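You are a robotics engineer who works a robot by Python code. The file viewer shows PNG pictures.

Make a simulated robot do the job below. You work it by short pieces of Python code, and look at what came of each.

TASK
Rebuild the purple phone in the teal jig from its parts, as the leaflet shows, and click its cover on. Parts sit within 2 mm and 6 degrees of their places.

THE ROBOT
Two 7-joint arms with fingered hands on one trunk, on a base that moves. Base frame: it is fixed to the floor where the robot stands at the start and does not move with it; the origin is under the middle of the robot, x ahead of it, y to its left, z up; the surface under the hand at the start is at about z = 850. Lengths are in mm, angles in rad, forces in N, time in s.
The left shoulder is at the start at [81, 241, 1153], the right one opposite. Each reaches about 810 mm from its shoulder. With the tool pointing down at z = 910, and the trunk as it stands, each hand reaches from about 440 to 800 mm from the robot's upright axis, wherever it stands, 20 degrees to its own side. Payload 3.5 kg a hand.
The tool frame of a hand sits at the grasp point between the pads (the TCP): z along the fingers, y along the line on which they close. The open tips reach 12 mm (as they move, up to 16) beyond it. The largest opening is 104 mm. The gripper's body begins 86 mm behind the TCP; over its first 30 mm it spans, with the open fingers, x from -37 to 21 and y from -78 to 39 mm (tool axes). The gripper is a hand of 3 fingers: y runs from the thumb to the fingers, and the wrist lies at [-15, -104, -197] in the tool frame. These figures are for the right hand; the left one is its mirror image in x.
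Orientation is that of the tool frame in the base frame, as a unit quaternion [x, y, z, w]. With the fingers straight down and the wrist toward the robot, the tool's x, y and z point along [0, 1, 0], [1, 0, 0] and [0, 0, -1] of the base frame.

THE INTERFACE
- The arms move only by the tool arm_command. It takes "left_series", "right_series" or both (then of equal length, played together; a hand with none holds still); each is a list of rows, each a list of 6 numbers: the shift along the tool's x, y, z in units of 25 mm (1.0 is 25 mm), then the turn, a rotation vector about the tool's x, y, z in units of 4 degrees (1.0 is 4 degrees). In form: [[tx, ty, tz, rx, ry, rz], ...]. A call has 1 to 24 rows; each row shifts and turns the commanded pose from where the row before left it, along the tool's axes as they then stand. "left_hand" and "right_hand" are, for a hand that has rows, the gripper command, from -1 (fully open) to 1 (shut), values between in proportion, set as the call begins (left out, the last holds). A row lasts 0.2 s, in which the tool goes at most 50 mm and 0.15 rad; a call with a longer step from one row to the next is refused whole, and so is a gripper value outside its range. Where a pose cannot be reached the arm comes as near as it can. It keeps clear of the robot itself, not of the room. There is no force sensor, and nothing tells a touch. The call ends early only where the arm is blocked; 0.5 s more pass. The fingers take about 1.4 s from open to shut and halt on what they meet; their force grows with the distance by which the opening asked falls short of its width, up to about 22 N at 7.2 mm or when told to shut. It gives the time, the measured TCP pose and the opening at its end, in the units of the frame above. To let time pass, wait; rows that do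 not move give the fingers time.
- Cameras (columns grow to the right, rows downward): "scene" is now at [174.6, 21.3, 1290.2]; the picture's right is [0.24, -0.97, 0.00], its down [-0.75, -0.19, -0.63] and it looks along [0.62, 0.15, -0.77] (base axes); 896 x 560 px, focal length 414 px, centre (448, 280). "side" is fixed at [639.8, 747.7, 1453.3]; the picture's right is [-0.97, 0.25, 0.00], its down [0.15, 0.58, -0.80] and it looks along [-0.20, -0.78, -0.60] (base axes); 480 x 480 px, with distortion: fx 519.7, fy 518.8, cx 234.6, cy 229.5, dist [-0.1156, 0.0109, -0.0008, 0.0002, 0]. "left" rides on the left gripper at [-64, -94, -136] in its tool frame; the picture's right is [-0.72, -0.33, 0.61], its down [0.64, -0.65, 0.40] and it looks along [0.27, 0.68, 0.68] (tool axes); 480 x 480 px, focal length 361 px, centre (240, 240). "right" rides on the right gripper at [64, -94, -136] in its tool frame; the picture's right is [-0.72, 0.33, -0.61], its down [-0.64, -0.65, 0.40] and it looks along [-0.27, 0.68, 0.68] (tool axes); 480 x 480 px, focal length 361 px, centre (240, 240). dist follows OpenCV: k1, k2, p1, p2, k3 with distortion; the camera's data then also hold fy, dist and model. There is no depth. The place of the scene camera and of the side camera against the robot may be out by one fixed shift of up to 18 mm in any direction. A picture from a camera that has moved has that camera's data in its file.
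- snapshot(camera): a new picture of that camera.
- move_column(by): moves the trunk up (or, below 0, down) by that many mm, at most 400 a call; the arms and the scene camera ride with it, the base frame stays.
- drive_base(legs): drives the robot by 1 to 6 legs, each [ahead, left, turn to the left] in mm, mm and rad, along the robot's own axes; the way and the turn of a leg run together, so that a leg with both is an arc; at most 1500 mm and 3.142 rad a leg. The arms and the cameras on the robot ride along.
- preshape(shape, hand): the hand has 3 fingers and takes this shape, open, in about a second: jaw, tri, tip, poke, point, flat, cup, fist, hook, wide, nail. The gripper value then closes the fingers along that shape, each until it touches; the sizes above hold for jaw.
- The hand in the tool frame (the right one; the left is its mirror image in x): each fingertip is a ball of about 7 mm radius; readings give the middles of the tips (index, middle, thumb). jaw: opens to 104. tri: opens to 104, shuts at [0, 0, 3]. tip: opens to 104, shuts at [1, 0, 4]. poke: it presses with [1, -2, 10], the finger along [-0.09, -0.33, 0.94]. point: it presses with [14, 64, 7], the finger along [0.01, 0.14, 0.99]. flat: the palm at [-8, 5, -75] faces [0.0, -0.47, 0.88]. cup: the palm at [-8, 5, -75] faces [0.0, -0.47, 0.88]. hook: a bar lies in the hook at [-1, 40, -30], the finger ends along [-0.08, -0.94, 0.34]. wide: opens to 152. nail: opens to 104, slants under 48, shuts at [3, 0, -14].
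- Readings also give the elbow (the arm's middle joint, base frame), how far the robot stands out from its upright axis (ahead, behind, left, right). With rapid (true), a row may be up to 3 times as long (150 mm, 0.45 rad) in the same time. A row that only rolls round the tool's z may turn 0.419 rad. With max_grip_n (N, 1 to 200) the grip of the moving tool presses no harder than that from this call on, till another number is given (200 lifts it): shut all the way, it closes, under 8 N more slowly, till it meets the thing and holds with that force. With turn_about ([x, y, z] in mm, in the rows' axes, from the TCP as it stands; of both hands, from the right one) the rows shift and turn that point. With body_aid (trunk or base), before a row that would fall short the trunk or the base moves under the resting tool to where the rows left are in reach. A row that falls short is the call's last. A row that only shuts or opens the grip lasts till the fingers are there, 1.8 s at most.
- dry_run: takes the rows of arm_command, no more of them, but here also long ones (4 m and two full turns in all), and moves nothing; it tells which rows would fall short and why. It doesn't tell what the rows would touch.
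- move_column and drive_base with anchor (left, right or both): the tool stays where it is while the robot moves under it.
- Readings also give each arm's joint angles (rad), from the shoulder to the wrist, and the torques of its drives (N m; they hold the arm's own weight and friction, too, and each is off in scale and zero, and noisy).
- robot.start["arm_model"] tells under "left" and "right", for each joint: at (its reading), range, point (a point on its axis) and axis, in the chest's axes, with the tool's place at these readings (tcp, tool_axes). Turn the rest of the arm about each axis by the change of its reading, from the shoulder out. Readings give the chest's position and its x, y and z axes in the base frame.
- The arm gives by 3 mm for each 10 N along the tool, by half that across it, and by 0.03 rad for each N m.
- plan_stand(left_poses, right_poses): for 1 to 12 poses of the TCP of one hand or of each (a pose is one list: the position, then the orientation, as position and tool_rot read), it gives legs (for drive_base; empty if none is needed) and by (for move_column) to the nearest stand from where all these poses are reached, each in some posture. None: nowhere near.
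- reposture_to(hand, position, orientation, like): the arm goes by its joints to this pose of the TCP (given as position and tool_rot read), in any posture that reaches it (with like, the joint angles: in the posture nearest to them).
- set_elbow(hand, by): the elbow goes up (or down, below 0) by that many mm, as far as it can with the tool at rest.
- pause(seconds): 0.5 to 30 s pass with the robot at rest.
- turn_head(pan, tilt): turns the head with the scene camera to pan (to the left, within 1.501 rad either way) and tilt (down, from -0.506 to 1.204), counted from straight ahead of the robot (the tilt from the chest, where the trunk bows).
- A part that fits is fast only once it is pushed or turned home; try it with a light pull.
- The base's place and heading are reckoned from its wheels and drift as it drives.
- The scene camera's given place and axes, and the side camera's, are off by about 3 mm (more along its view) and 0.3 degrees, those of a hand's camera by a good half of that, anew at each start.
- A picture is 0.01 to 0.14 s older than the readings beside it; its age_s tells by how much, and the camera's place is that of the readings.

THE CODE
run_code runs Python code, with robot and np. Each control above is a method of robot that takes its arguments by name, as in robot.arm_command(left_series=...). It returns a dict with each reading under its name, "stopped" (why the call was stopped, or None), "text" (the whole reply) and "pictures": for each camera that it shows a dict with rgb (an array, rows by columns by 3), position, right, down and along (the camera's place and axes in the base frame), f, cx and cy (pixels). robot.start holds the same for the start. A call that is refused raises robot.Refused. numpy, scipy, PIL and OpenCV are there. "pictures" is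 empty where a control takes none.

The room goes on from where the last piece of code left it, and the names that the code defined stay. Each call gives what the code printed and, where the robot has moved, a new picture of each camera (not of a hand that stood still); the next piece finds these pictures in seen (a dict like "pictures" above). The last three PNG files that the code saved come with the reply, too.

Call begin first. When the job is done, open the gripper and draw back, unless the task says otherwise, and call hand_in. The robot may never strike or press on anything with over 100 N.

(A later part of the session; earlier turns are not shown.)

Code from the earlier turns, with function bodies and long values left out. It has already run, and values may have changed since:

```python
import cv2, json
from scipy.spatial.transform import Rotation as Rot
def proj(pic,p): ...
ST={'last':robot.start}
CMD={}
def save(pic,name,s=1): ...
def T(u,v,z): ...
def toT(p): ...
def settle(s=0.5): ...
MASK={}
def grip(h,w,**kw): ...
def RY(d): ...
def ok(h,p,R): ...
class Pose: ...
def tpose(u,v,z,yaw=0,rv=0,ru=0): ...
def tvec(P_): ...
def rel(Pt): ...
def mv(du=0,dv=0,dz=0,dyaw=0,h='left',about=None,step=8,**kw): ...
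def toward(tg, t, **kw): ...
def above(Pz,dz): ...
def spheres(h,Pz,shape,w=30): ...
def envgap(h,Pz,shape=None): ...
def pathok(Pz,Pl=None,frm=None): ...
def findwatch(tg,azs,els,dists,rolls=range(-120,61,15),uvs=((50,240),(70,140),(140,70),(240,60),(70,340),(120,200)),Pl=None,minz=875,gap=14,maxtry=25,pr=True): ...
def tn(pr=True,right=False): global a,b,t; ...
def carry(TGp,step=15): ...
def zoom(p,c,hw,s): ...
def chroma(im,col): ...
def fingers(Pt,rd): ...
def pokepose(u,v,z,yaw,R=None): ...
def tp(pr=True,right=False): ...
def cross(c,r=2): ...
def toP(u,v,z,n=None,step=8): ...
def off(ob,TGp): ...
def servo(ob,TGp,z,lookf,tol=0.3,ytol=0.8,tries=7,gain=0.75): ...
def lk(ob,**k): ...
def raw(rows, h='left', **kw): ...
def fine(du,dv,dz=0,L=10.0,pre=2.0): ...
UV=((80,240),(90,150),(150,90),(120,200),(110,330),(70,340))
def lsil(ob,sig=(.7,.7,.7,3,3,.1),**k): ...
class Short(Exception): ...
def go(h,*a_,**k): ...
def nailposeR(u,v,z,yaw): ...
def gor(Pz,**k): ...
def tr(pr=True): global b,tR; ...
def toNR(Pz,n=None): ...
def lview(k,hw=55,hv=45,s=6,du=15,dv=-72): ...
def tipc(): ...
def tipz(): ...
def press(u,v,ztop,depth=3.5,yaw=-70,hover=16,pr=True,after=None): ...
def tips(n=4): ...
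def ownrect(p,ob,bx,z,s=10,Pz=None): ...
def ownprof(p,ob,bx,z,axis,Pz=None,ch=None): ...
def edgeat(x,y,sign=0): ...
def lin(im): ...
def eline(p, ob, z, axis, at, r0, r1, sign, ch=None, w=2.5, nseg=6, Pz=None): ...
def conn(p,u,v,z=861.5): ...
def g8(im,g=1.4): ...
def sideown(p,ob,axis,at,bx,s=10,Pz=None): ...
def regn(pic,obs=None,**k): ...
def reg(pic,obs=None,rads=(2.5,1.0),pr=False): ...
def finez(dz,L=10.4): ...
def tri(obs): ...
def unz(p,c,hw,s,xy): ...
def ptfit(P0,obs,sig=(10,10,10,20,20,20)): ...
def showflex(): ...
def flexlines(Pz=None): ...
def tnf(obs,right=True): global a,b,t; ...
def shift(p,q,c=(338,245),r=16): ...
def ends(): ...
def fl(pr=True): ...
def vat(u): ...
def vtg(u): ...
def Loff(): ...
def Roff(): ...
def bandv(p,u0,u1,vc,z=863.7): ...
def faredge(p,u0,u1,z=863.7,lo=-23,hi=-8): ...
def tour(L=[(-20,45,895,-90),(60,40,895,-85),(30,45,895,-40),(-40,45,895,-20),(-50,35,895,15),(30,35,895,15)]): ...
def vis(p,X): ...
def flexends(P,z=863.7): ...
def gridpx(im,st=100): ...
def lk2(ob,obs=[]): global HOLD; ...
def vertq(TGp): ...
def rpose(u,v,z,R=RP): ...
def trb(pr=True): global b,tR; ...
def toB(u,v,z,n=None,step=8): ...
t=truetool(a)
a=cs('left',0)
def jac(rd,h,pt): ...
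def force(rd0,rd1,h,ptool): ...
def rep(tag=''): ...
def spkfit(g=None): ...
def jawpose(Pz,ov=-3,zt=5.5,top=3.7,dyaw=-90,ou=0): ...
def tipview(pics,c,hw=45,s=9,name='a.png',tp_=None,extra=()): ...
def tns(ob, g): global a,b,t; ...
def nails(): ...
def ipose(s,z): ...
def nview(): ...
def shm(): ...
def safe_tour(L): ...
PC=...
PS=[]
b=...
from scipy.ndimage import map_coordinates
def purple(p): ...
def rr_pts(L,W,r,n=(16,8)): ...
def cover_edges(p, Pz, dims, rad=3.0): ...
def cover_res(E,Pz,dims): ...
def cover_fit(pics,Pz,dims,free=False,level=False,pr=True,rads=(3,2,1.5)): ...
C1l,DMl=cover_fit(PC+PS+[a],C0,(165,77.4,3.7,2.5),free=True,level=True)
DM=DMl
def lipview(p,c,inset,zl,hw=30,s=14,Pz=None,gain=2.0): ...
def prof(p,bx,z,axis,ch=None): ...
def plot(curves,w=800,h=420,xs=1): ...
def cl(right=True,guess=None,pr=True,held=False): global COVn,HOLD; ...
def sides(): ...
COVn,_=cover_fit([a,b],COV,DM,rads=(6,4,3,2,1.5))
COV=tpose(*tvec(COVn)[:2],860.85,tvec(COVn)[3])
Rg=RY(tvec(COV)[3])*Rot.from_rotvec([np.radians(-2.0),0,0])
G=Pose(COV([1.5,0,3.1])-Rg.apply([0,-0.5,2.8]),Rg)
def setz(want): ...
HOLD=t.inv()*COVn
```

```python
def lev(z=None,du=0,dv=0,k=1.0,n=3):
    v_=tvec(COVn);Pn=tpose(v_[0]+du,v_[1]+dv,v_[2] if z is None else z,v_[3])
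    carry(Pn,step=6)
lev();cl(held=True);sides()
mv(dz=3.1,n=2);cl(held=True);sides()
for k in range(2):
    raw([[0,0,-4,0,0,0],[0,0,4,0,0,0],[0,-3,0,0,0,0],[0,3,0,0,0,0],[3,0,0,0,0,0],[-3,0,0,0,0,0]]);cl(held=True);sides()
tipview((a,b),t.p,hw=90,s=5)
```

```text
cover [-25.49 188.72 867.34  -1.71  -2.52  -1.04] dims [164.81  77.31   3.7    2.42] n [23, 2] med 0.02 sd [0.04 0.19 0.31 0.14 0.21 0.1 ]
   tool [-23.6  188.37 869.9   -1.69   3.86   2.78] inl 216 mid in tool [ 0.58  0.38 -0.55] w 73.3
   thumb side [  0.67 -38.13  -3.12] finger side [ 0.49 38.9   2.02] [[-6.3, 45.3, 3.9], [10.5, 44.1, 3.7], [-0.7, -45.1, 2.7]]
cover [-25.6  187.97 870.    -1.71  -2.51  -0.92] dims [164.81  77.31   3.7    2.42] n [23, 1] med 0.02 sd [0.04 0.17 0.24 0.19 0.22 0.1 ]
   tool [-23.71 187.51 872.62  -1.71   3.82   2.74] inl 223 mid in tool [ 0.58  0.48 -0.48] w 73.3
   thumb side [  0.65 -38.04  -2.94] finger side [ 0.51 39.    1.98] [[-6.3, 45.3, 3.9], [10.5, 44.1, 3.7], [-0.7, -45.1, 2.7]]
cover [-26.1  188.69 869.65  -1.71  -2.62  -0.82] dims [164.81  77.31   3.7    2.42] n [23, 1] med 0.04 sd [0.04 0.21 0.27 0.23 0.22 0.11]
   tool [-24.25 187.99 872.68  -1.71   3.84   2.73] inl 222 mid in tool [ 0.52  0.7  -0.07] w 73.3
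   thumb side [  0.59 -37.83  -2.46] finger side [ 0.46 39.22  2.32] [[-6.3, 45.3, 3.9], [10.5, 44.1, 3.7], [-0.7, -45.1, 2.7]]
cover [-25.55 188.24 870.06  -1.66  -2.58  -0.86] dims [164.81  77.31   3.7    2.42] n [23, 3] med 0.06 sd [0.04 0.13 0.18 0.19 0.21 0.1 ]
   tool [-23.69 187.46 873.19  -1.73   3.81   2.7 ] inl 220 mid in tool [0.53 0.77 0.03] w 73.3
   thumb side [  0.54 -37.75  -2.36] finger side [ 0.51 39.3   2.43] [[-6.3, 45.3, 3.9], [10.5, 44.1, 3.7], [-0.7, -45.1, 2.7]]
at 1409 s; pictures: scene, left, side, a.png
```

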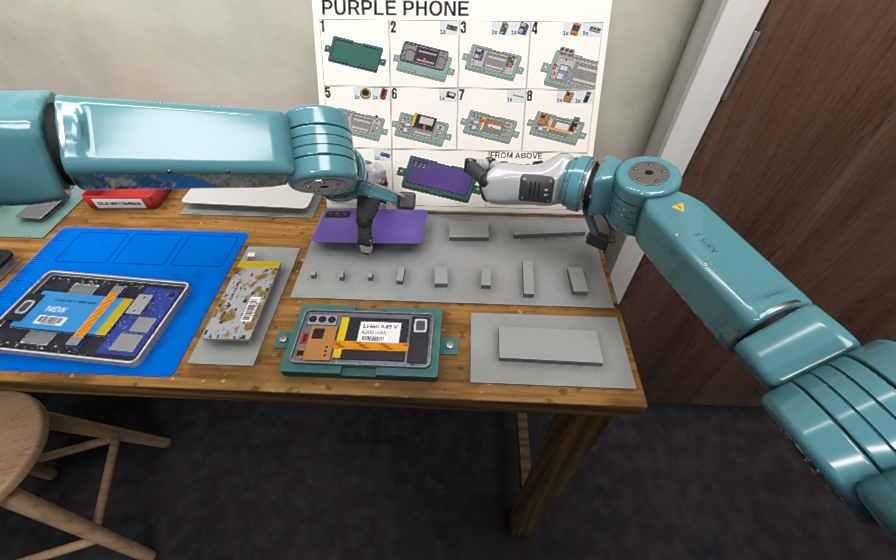

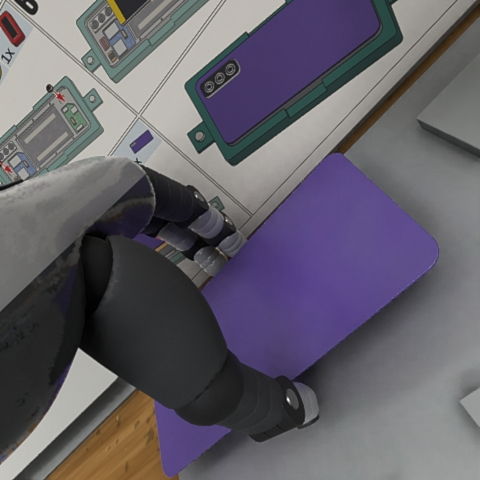

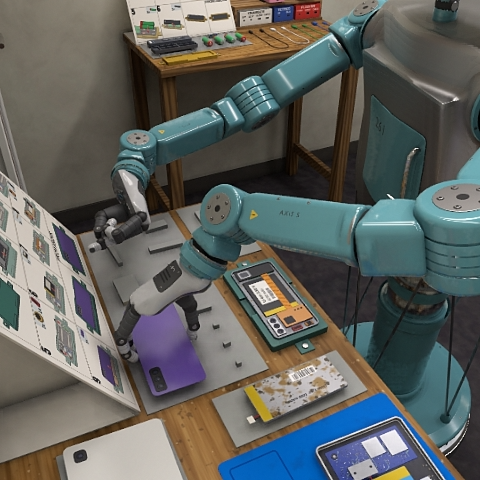

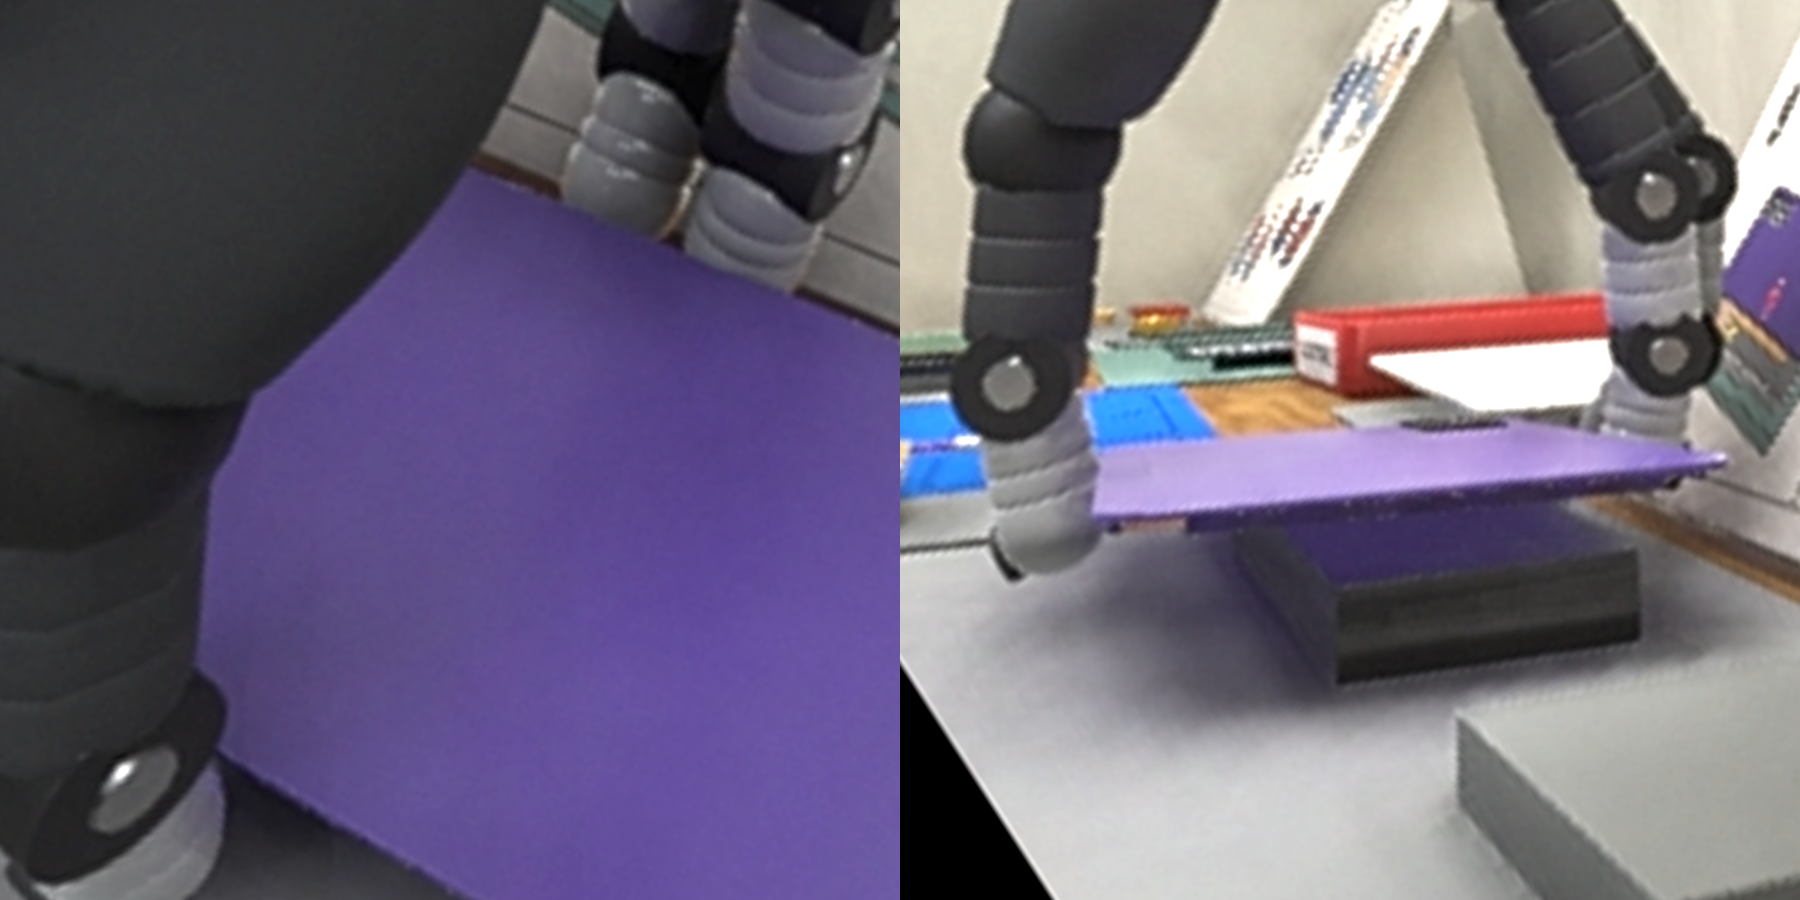

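```python
lev(z=874);cl(held=True);sides()
assert abs(HOLD([1.5,38.6,3.1])[2])<3.6
TGC=tpose(-1.7,-5.4,862.75,-0.05)
carry(tpose(-20,160,878,-1),step=6);cl(right=False,held=True);sides()
assert abs(HOLD([1.5,38.6,3.1])[2])<3.6
carry(tpose(-1.7,95,880,-0.05),step=8);cl(right=False,held=True);sides()
Qt=TGC*HOLD.inv();print(rel(Qt),ok('left',Qt.p,Qt.R),ok('left',Qt.p+[0,0,20],Qt.R))
W=findwatch(T(50,-5,866),[80,70,90,60],[15,20,25],[190,210,230,260],uvs=UV,Pl=[Qt,above(Qt,20),t],minz=898,gap=25)
print(np.round(pathok(W)))
```

```text
cover [-26.04 188.35 874.56  -1.62   0.41  -0.6 ] dims [164.81  77.31   3.7    2.42] n [21, 5] med 0.04 sd [0.04 0.13 0.22 0.12 0.19 0.1 ]
   tool [-24.03 188.02 877.17  -1.58   6.74   3.83] inl 184 mid in tool [ 0.55  0.33 -0.39] w 73.3
   thumb side [  0.63 -38.15  -3.37] finger side [ 0.48 38.82  2.58] [[-6.3, 45.3, 3.9], [10.5, 44.1, 3.7], [-0.7, -45.1, 2.7]]
cover [-19.72 157.85 879.11  -1.25  -0.45  -1.32] dims [164.81  77.31   3.7    2.42] n [23] med 0.03 sd [0.04 2.5  3.14 1.8  0.19 0.1 ]
   tool [-17.66 159.16 879.59  -1.05   6.3    4.35] inl 281 mid in tool [ 0.84 -1.08 -2.65] w 73.3
   thumb side [  1.08 -39.49  -6.44] finger side [ 0.61 37.33  1.14] [[-6.3, 45.3, 3.9], [10.5, 44.1, 3.7], [-0.7, -45.1, 2.7]]
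cover [ -1.12  93.36 882.86   0.35  -0.15  -1.36] dims [164.81  77.31   3.7    2.42] n [22] med 0.03 sd [0.04 2.63 3.14 1.79 0.22 0.12]
   tool [  0.88  96.82 880.65   0.47   6.73   5.59] inl 246 mid in tool [ 1.16 -2.85 -5.51] w 73.3
   thumb side [  1.35 -41.17 -10.17] finger side [ 0.96 35.47 -0.86] [[-6.3, 45.3, 3.9], [10.5, 44.1, 3.7], [-0.7, -45.1, 2.7]]
[  0.32  -1.9  860.62   0.24   6.88   6.96] ok ok
view (80, 15, -90, 230, (150, 90)) [141.47  76.1  917.03] gap 28
[ 63. 883.  29.]
at 1414 s; pictures: scene, left, side
```

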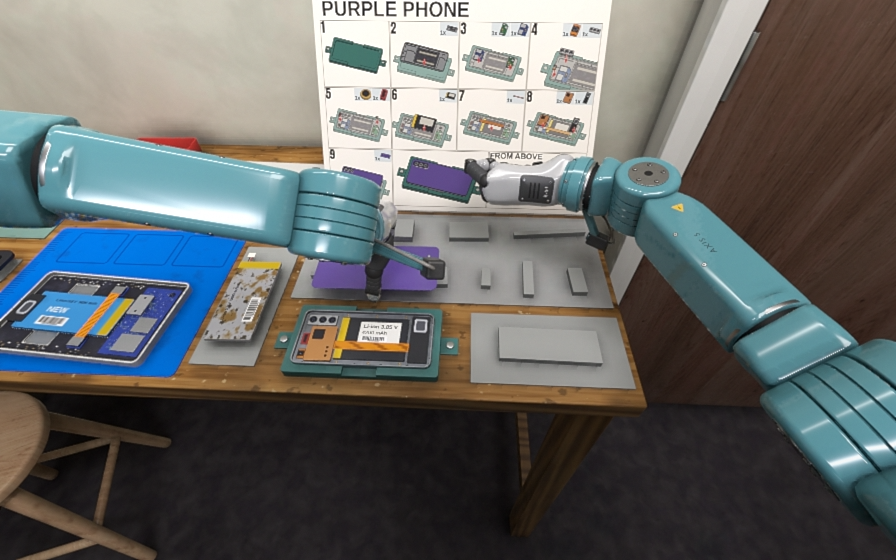

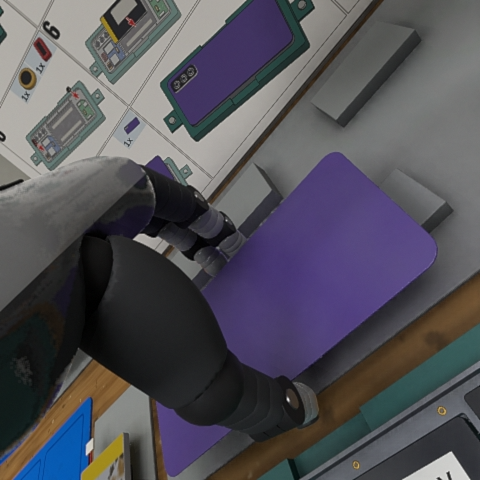

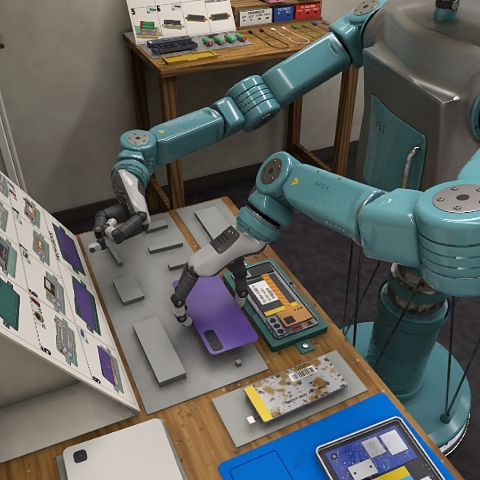

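```python
def mkhold(mid,ts,fs,rotv):
    y=np.array(fs)-np.array(ts);y/=np.linalg.norm(y)
    x=HOLD.R.apply([1,0,0]);x=x-y*(x@y);x/=np.linalg.norm(x);Rm=Rot.from_matrix(np.c_[x,y,np.cross(x,y)])
    return Pose(np.array(mid)-Rm.apply([1.5,0,3.1]),Rm)
HOLD=mkhold([0.55,0.5,-0.2],[0.6,-38.0,-2.9],[0.5,39.0,2.5],0);HOLD0=HOLD
print(np.round(tvec(t*HOLD),2))
def covgap(Pr,Pc):
    A,ra=spheres('right',Pr,'poke');X=Pc.inv()(A);d=np.maximum(np.abs(X-[0,0,3])-[82.5,38.7,2.5],0);return (np.linalg.norm(d,axis=1)-ra).min()
p0,Ra=CMD['right'];dr=(Ra.inv()*W.R).as_rotvec()
print([round(covgap(Pose(p0+(W.p-p0)*s,Ra*Rot.from_rotvec(dr*s)),t*HOLD)) for s in np.linspace(0,1,9)],covgap(W,above(TGC,18)))
if min(covgap(Pose(p0+(W.p-p0)*s,Ra*Rot.from_rotvec(dr*s)),t*HOLD) for s in np.linspace(0,1,9))>20:
    gor(W)
    cl(held=True);sides()
```

```text
[ -1.14  97.37 877.86   0.21  -0.15   1.56]
[83, 77, 70, 65, 64, 63, 62, 60, 59] 57.75611435008683
cover [ -1.15  97.91 877.3    0.36  -0.3    1.85] dims [164.81  77.31   3.7    2.42] n [23, 1] med 0.04 sd [0.04 0.27 0.42 0.17 0.25 0.12]
   tool [  0.85  96.88 880.69   0.48   6.74   5.59] inl 245 mid in tool [0.47 0.9  0.43] w 73.3
   thumb side [  0.4  -37.61  -2.09] finger side [ 0.54 39.42  2.94] [[-6.3, 45.3, 3.9], [10.5, 44.1, 3.7], [-0.7, -45.1, 2.7]]
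at 1416 s; pictures: scene, right, side
```

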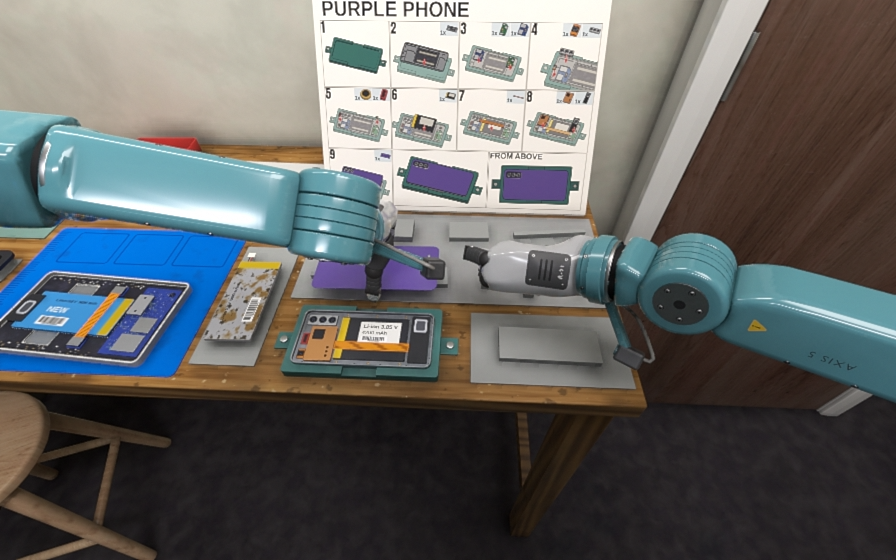

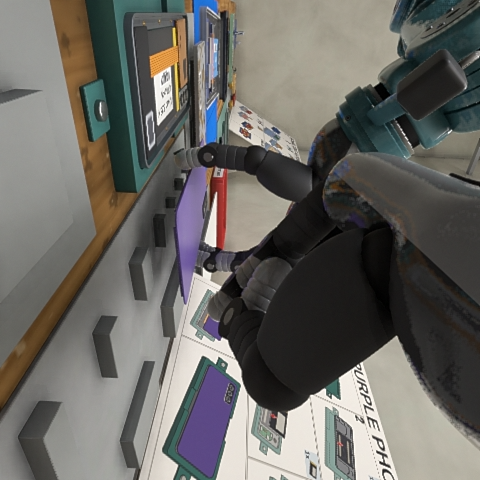

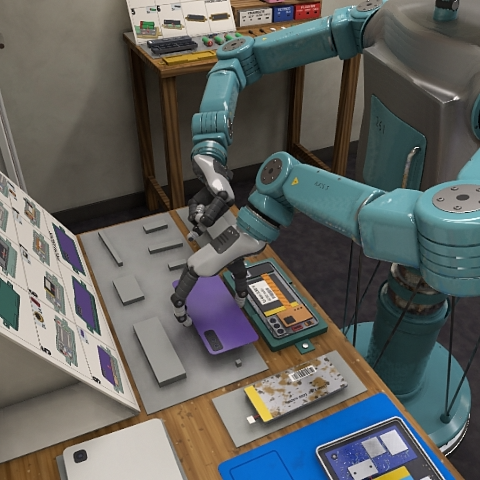

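```python
def cover_edges(p,Pz,dims,rad=3.0):
    L,W,zt,zb=dims;P,N=rr_pts(L,W,9);im=purple(p);c=np.array(p['position']);cam=Pz.inv()(c);mk=p.get('mask',MASK[p['cam']]);out=[]
    for x,n in zip(P,N):
        dn_=(cam[:2]-x)@n;near=dn_>0;z=zb if near else zt;tg=np.array([-n[1],n[0]])
        if near and (cam[2]-z)<dn_*1.0: continue      # the lip shows under the edge
        X=Pz(np.array([np.r_[x-tg,z],np.r_[x+tg,z],np.r_[x+n,z]]))
        if ((X-c)@p['along']).min()<30: continue
        q=proj(p,X);q0=(q[0]+q[1])/2;e=q[1]-q[0];e/=np.linalg.norm(e);m=np.array([-e[1],e[0]])
        if m@(q[2]-q0)<0:m=-m
        dist=np.linalg.norm(X[0]-c);R_=max(rad*361/dist,2.6);s=np.arange(-R_,R_+.01,0.2)
        Q=q0+s[:,None,None]*m+np.array([-2,-1,0,1,2.])[None,:,None]*e
        if Q.min()<2 or Q.max()>477 or not mk[np.round(Q[...,1]).astype(int),np.round(Q[...,0]).astype(int)].all(): continue
        pr=map_coordinates(im,[Q[...,1],Q[...,0]],order=1).mean(1)
        hi,lo=pr[:4].mean(),pr[-4:].mean()
        if hi<0.12 or lo>0.10 or hi-lo<0.11: continue
        g=pr-(hi+lo)/2;i=np.where((g[:-1]>0)&(g[1:]<=0))[0]
        if len(i)!=1: continue
        i=i[0];px=q0+m*(s[i]+0.2*g[i]/(g[i]-g[i+1]))
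        ray=np.array(p['along'])+np.array(p['right'])*(px[0]-p['cx'])/p['f']+np.array(p['down'])*(px[1]-p['cy'])/p['f']
        out.append((c,ray/np.linalg.norm(ray),n,near,dist))
    return out
cover_fit(PC+PS,C1l,DM,free=True,level=True)
Cx,_=cover_fit([a,b],t*HOLD,DM);print(np.round((t.inv()*Cx)([1.5,0,3.1]),2))
HOLD=HOLD0
carry(tpose(-1.7,95,882,-0.05),step=6);cl(held=True);sides()
print('thumb tip',toT(t([0,-48,12.2])))
```

```text
cover [-27.52 183.91 861.02  -1.76   0.02   0.01] dims [164.64  77.1    3.7    1.99] n [21, 26, 30, 33, 23, 33, 25, 22, 34] med 0.04 sd [0.02 0.02 0.04 0.02 0.02 0.02 0.05 0.05 0.2 ]
cover [ -1.12  98.65 876.24   0.08  -0.82   2.19] dims [164.81  77.31   3.7    2.42] n [29, 8] med 0.08 sd [0.04 0.18 0.19 0.19 0.14 0.08]
[0.34 1.52 1.54]
cover [ -1.09  96.03 880.18  -0.26  -0.75   1.  ] dims [164.81  77.31   3.7    2.42] n [29, 4] med 0.06 sd [0.04 0.19 0.2  0.21 0.18 0.09]
   tool [  0.88  94.17 884.83  -0.17   6.68   4.24] inl 238 mid in tool [0.34 1.68 1.71] w 73.3
   thumb side [  0.32 -36.86  -0.47] finger side [ 0.37 40.22  3.89] [[-6.3, 45.3, 3.9], [10.5, 44.1, 3.7], [-0.7, -45.1, 2.7]]
thumb tip [ -1.08  47.2  869.22]
at 1417 s; pictures: scene, left, side
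```

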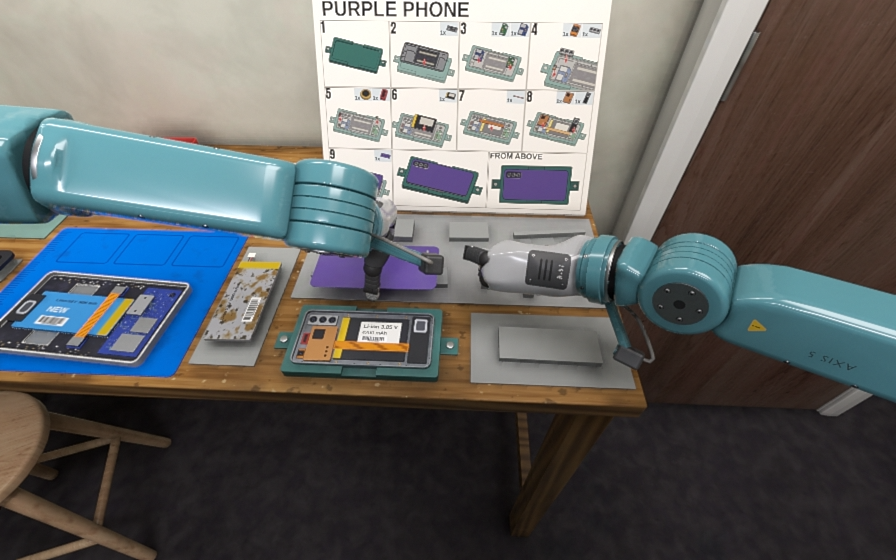

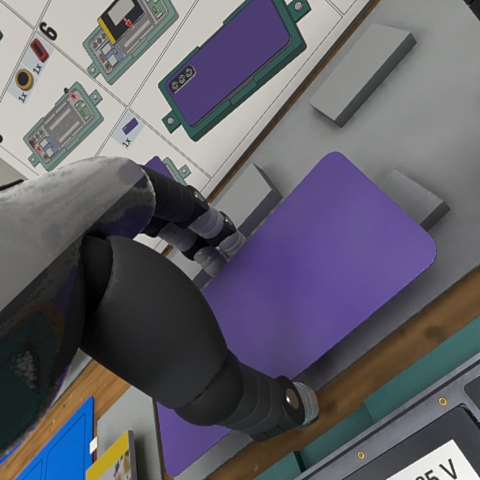

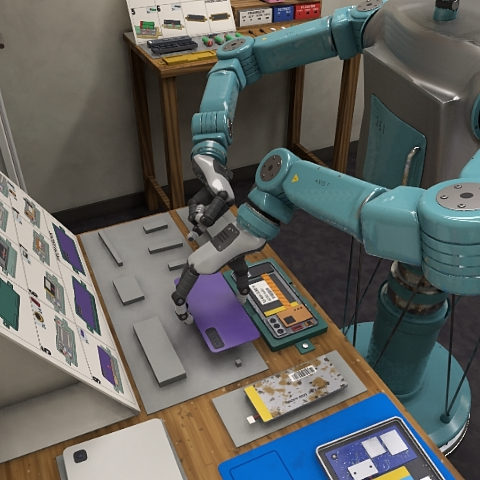

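```python
DM=np.array([164.64,77.1,3.7,2.0])
a_prev=a
mv(dv=-100,dz=0.6,step=6)
cl(held=True);sides()
print(np.round(tvec(COVn)-tvec(TGC),2),'thumb tip',toT(t([0,-48,12.2])))
def covview(hw=75,s=10,c=None,Pz=None,name='a.png'):
    Pz=Pz or COVn;L,W=DM[:2]
    def rrect(P_,L,W,z,r=8.5):
        pts=[]
        for cx,cy,a0 in((1,1,0),(-1,1,90),(-1,-1,180),(1,-1,270)):
            for an in np.radians(np.linspace(a0,a0+90,6)): pts.append([cx*(L/2-r)+r*np.cos(an),cy*(W/2-r)+r*np.sin(an),z])
        X=P_(np.array(pts));return [X[[i,(i+1)%len(X)]] for i in range(len(X))]
    ex=[(l,(0,255,0)) for l in rrect(Pz,L,W,3.4)]
    tipview((b,),T(45,-5,872) if c is None else c,hw=hw,s=s,extra=ex,name=name)
covview()
```

```text
cover [  1.06  -6.18 881.41  -0.96  -2.16   1.27] dims [164.64  77.1    3.7    2.  ] n [27, 27] med 0.08 sd [0.05 0.05 0.06 0.12 0.06 0.05]
   tool [  2.74  -7.24 885.54  -0.18   6.7    4.22] inl 474 mid in tool [0.18 0.89 1.08] w 73.3
   thumb side [  0.58 -37.66  -0.86] finger side [-0.21 39.44  3.02] [[-6.3, 45.3, 3.9], [10.5, 44.1, 3.7], [-0.7, -45.1, 2.7]]
[ 2.76 -0.78 18.66 -0.91 -2.16  1.27] thumb tip [  0.77 -54.2  869.95]
at 1421 s; pictures: scene, left, side, a.png
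```

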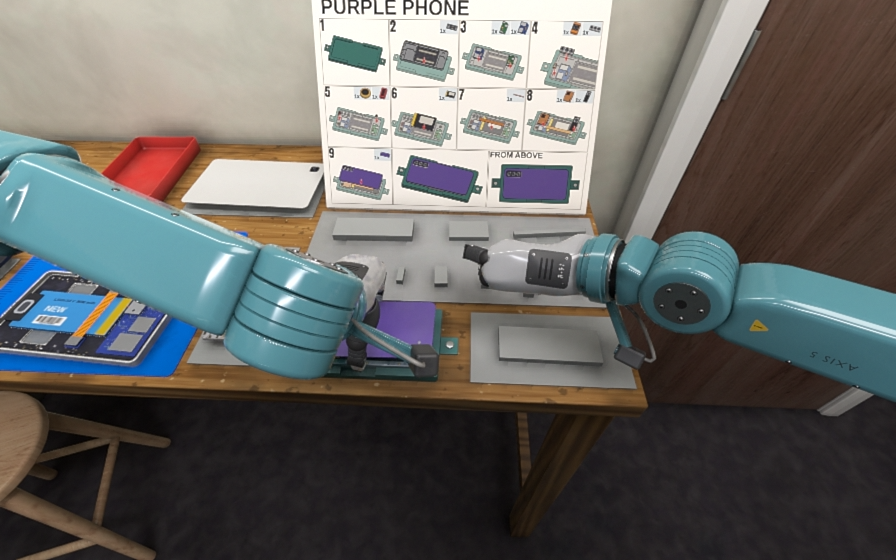

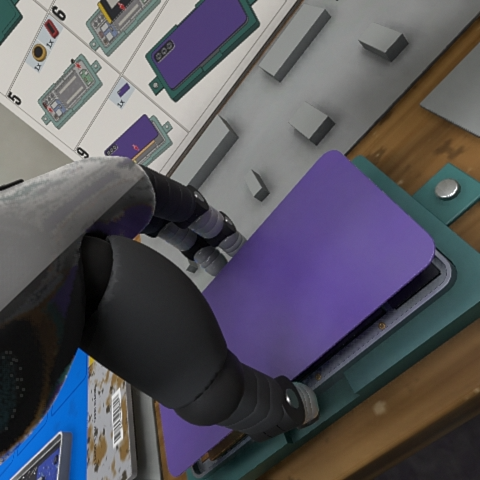

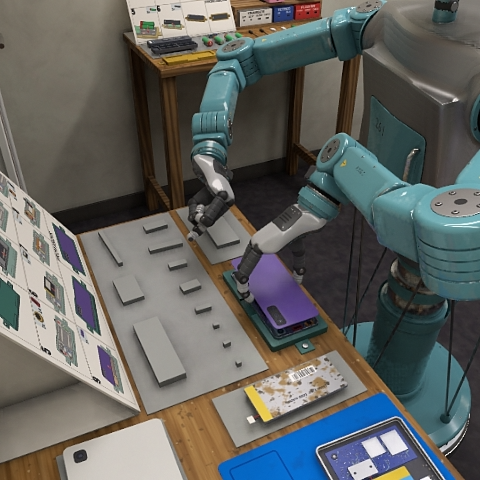

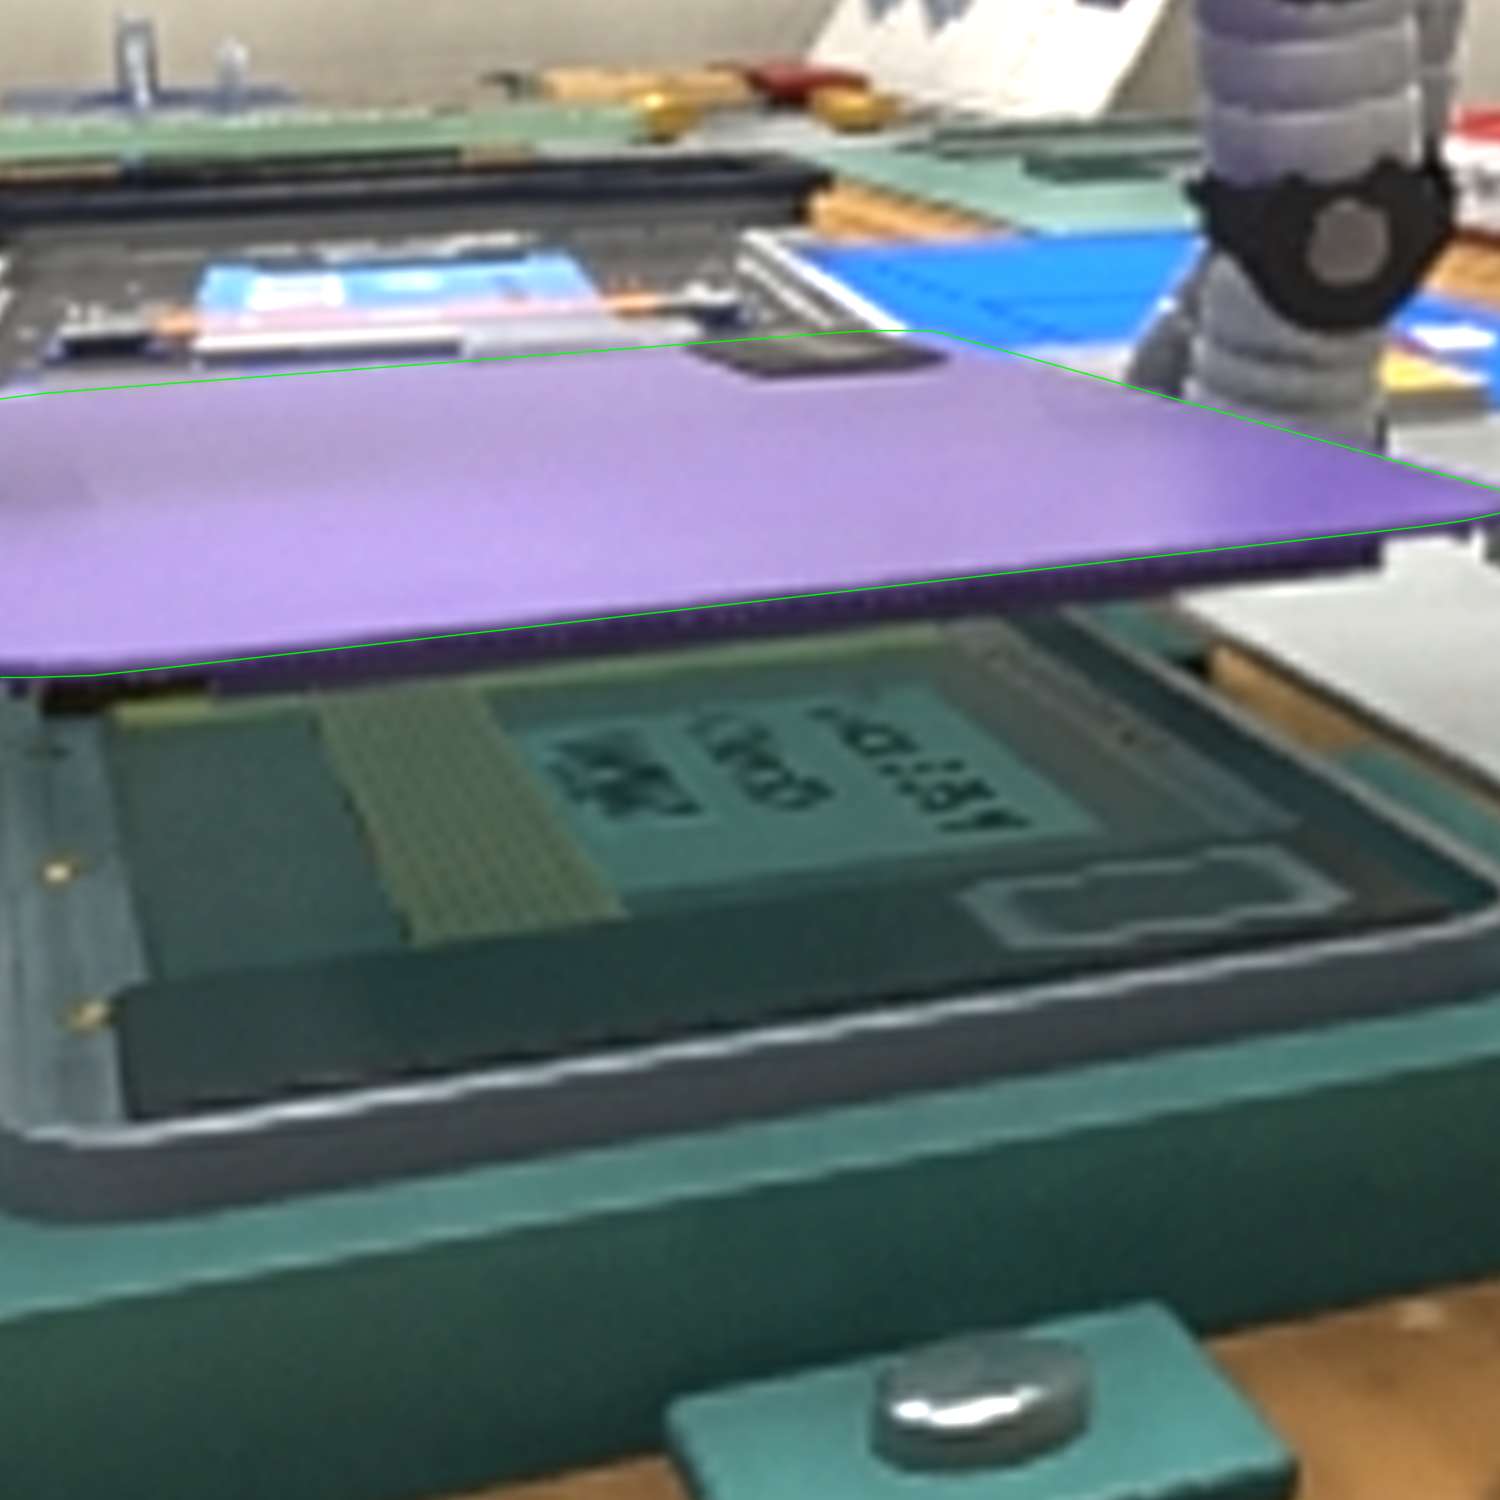

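```python
TGC=tpose(-1.7,-5.4,863.1,-0.05)
rdL0={k:v for k,v in ST['last'].items() if k!='pictures'}
def st():
    cl(held=True,pr=False);print('off',np.round(tvec(COVn)-tvec(TGC),2),'mid',np.round(HOLD([1.5,0,3.1]),2),'tool',rel(t),'tips z',round(toT(t([0,-48,12.2]))[2],1),round(toT(t([-6,47,12.5]))[2],1),'F',force(rdL0,ST['last'],'left',[0,0,5.])[0])
carry(above(TGC,14),step=4);st()
carry(above(TGC,10),step=3);st()
covview(hw=95,s=8,c=T(30,-5,868))
```

```text
off [ 0.56  0.48 13.76  0.39  0.03 -0.08] mid [0.11 1.27 1.31] tool [  0.68  -6.24 881.17   0.72   8.98   3.13] tips z 866.5 870.4 F [-0.2 -0.2  0.3]
off [-0.5   0.32 10.26  0.41 -0.1  -0.24] mid [0.24 1.21 1.25] tool [ -0.27  -6.34 877.59   0.72   8.96   3.12] tips z 863.0 866.9 F [-0.1 -0.4  0.5]
at 1424 s; pictures: scene, left, side, a.png
```

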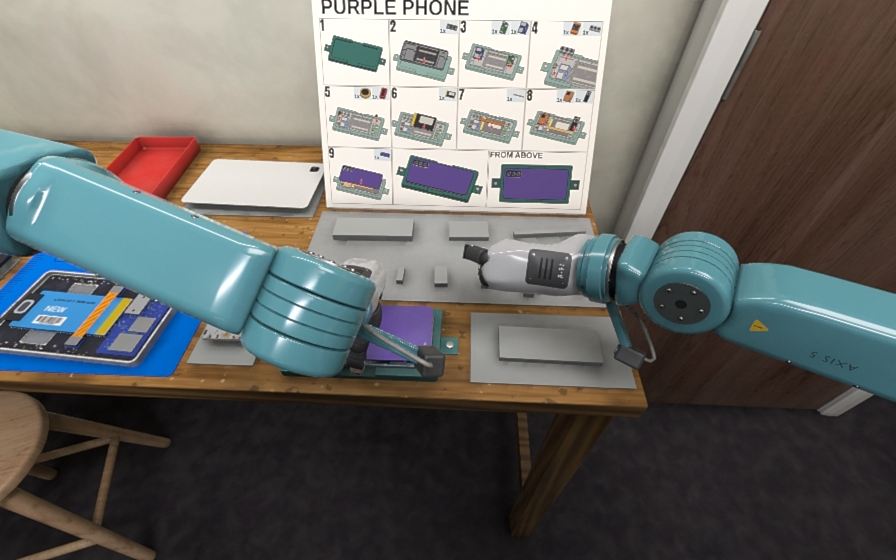

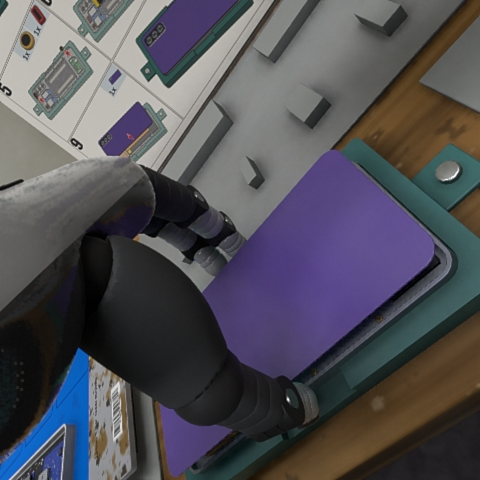

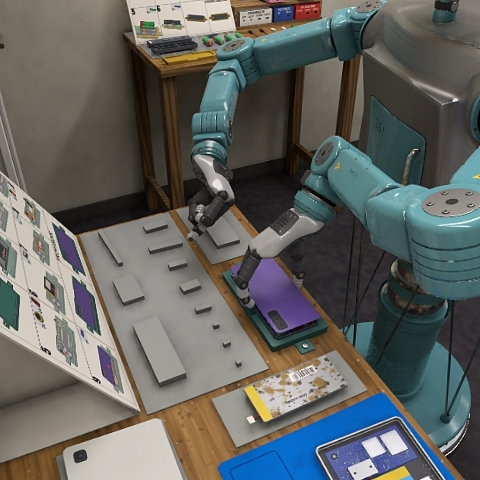

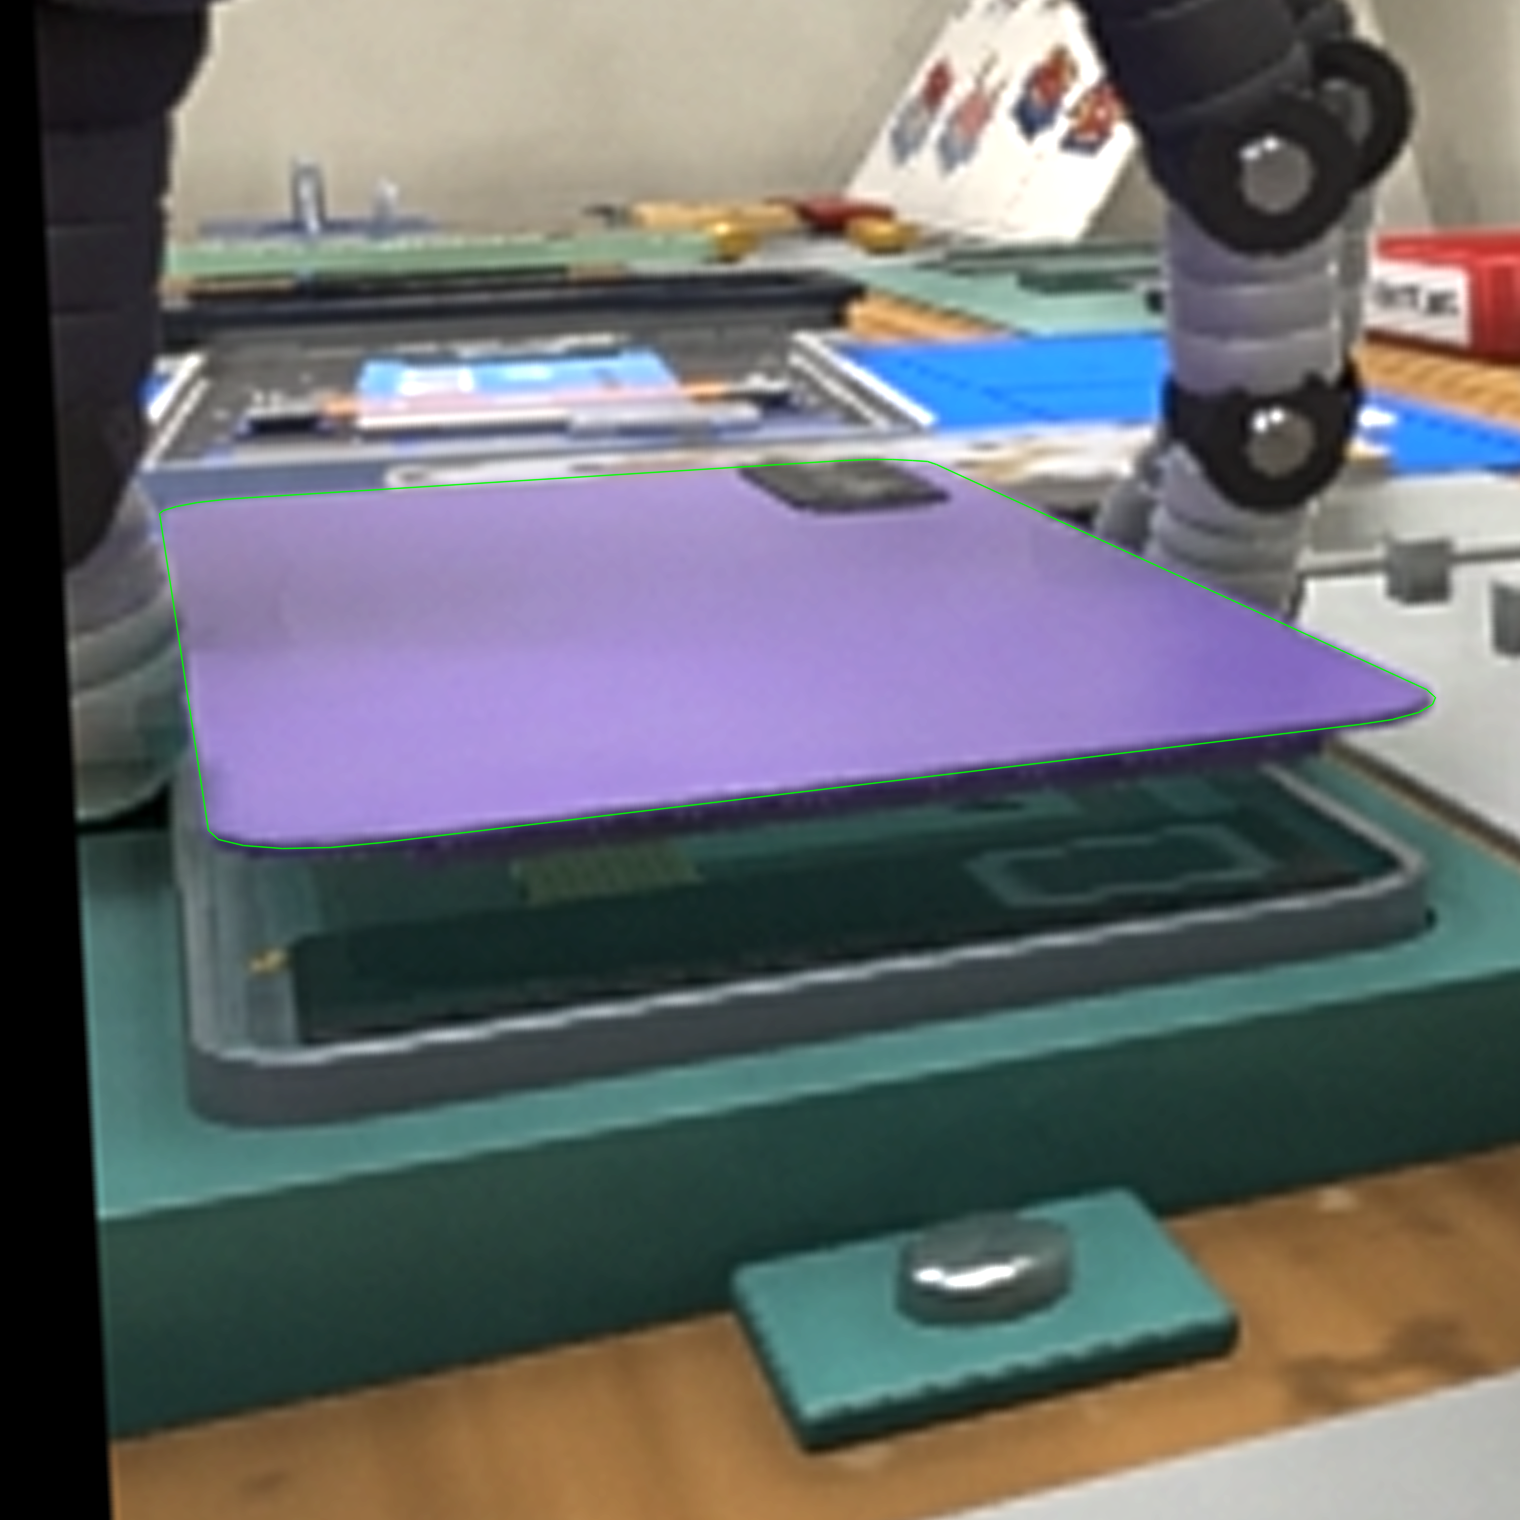

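```python
def rrect(P_,L,W,z,r=8.5):
    pts=[]
    for cx,cy,a0 in((1,1,0),(-1,1,90),(-1,-1,180),(1,-1,270)):
        for an in np.radians(np.linspace(a0,a0+90,6)): pts.append([cx*(L/2-r)+r*np.cos(an),cy*(W/2-r)+r*np.sin(an),z])
    X=P_(np.array(pts));return [X[[i,(i+1)%len(X)]] for i in range(len(X))]
carry(above(TGC,7),step=2);st()
RIM=tpose(-1.7,-5.4,865.2,-0.05)
def both_view():
    ex=[(l,(0,255,0)) for l in rrect(COVn,DM[0],DM[1],3.2)]+[(l,(255,0,0)) for l in rrect(RIM,164.4,77.0,0)]
    tipview((b,),T(45,-5,868),hw=90,s=9,extra=ex,name='a.png')
    ims=[]
    for c in (T(75,-38,866),T(75,28,866),T(-75,-40,866)):
        im,M=zoom(a,c,28,11);im=np.ascontiguousarray((im*1.3).clip(0,255).astype(np.uint8))
        for l,col in ex:
            q=proj(a,l)@M[:,:2].T+M[:,2];cv2.line(im,*[tuple(np.round(x).astype(int)) for x in q],col,1,cv2.LINE_AA)
        ims.append(im)
    save(np.hstack(ims),'b.png')
both_view()
```

```text
off [-0.27 -0.75  7.54 -0.23 -0.38 -0.12] mid [0.23 1.1  0.86] tool [ -0.13  -7.3  874.5    0.21   8.96   3.11] tips z 859.9 863.8 F [-0.3 -0.3  0.6]
at 1425 s; pictures: scene, left, side, a.png, b.png
```

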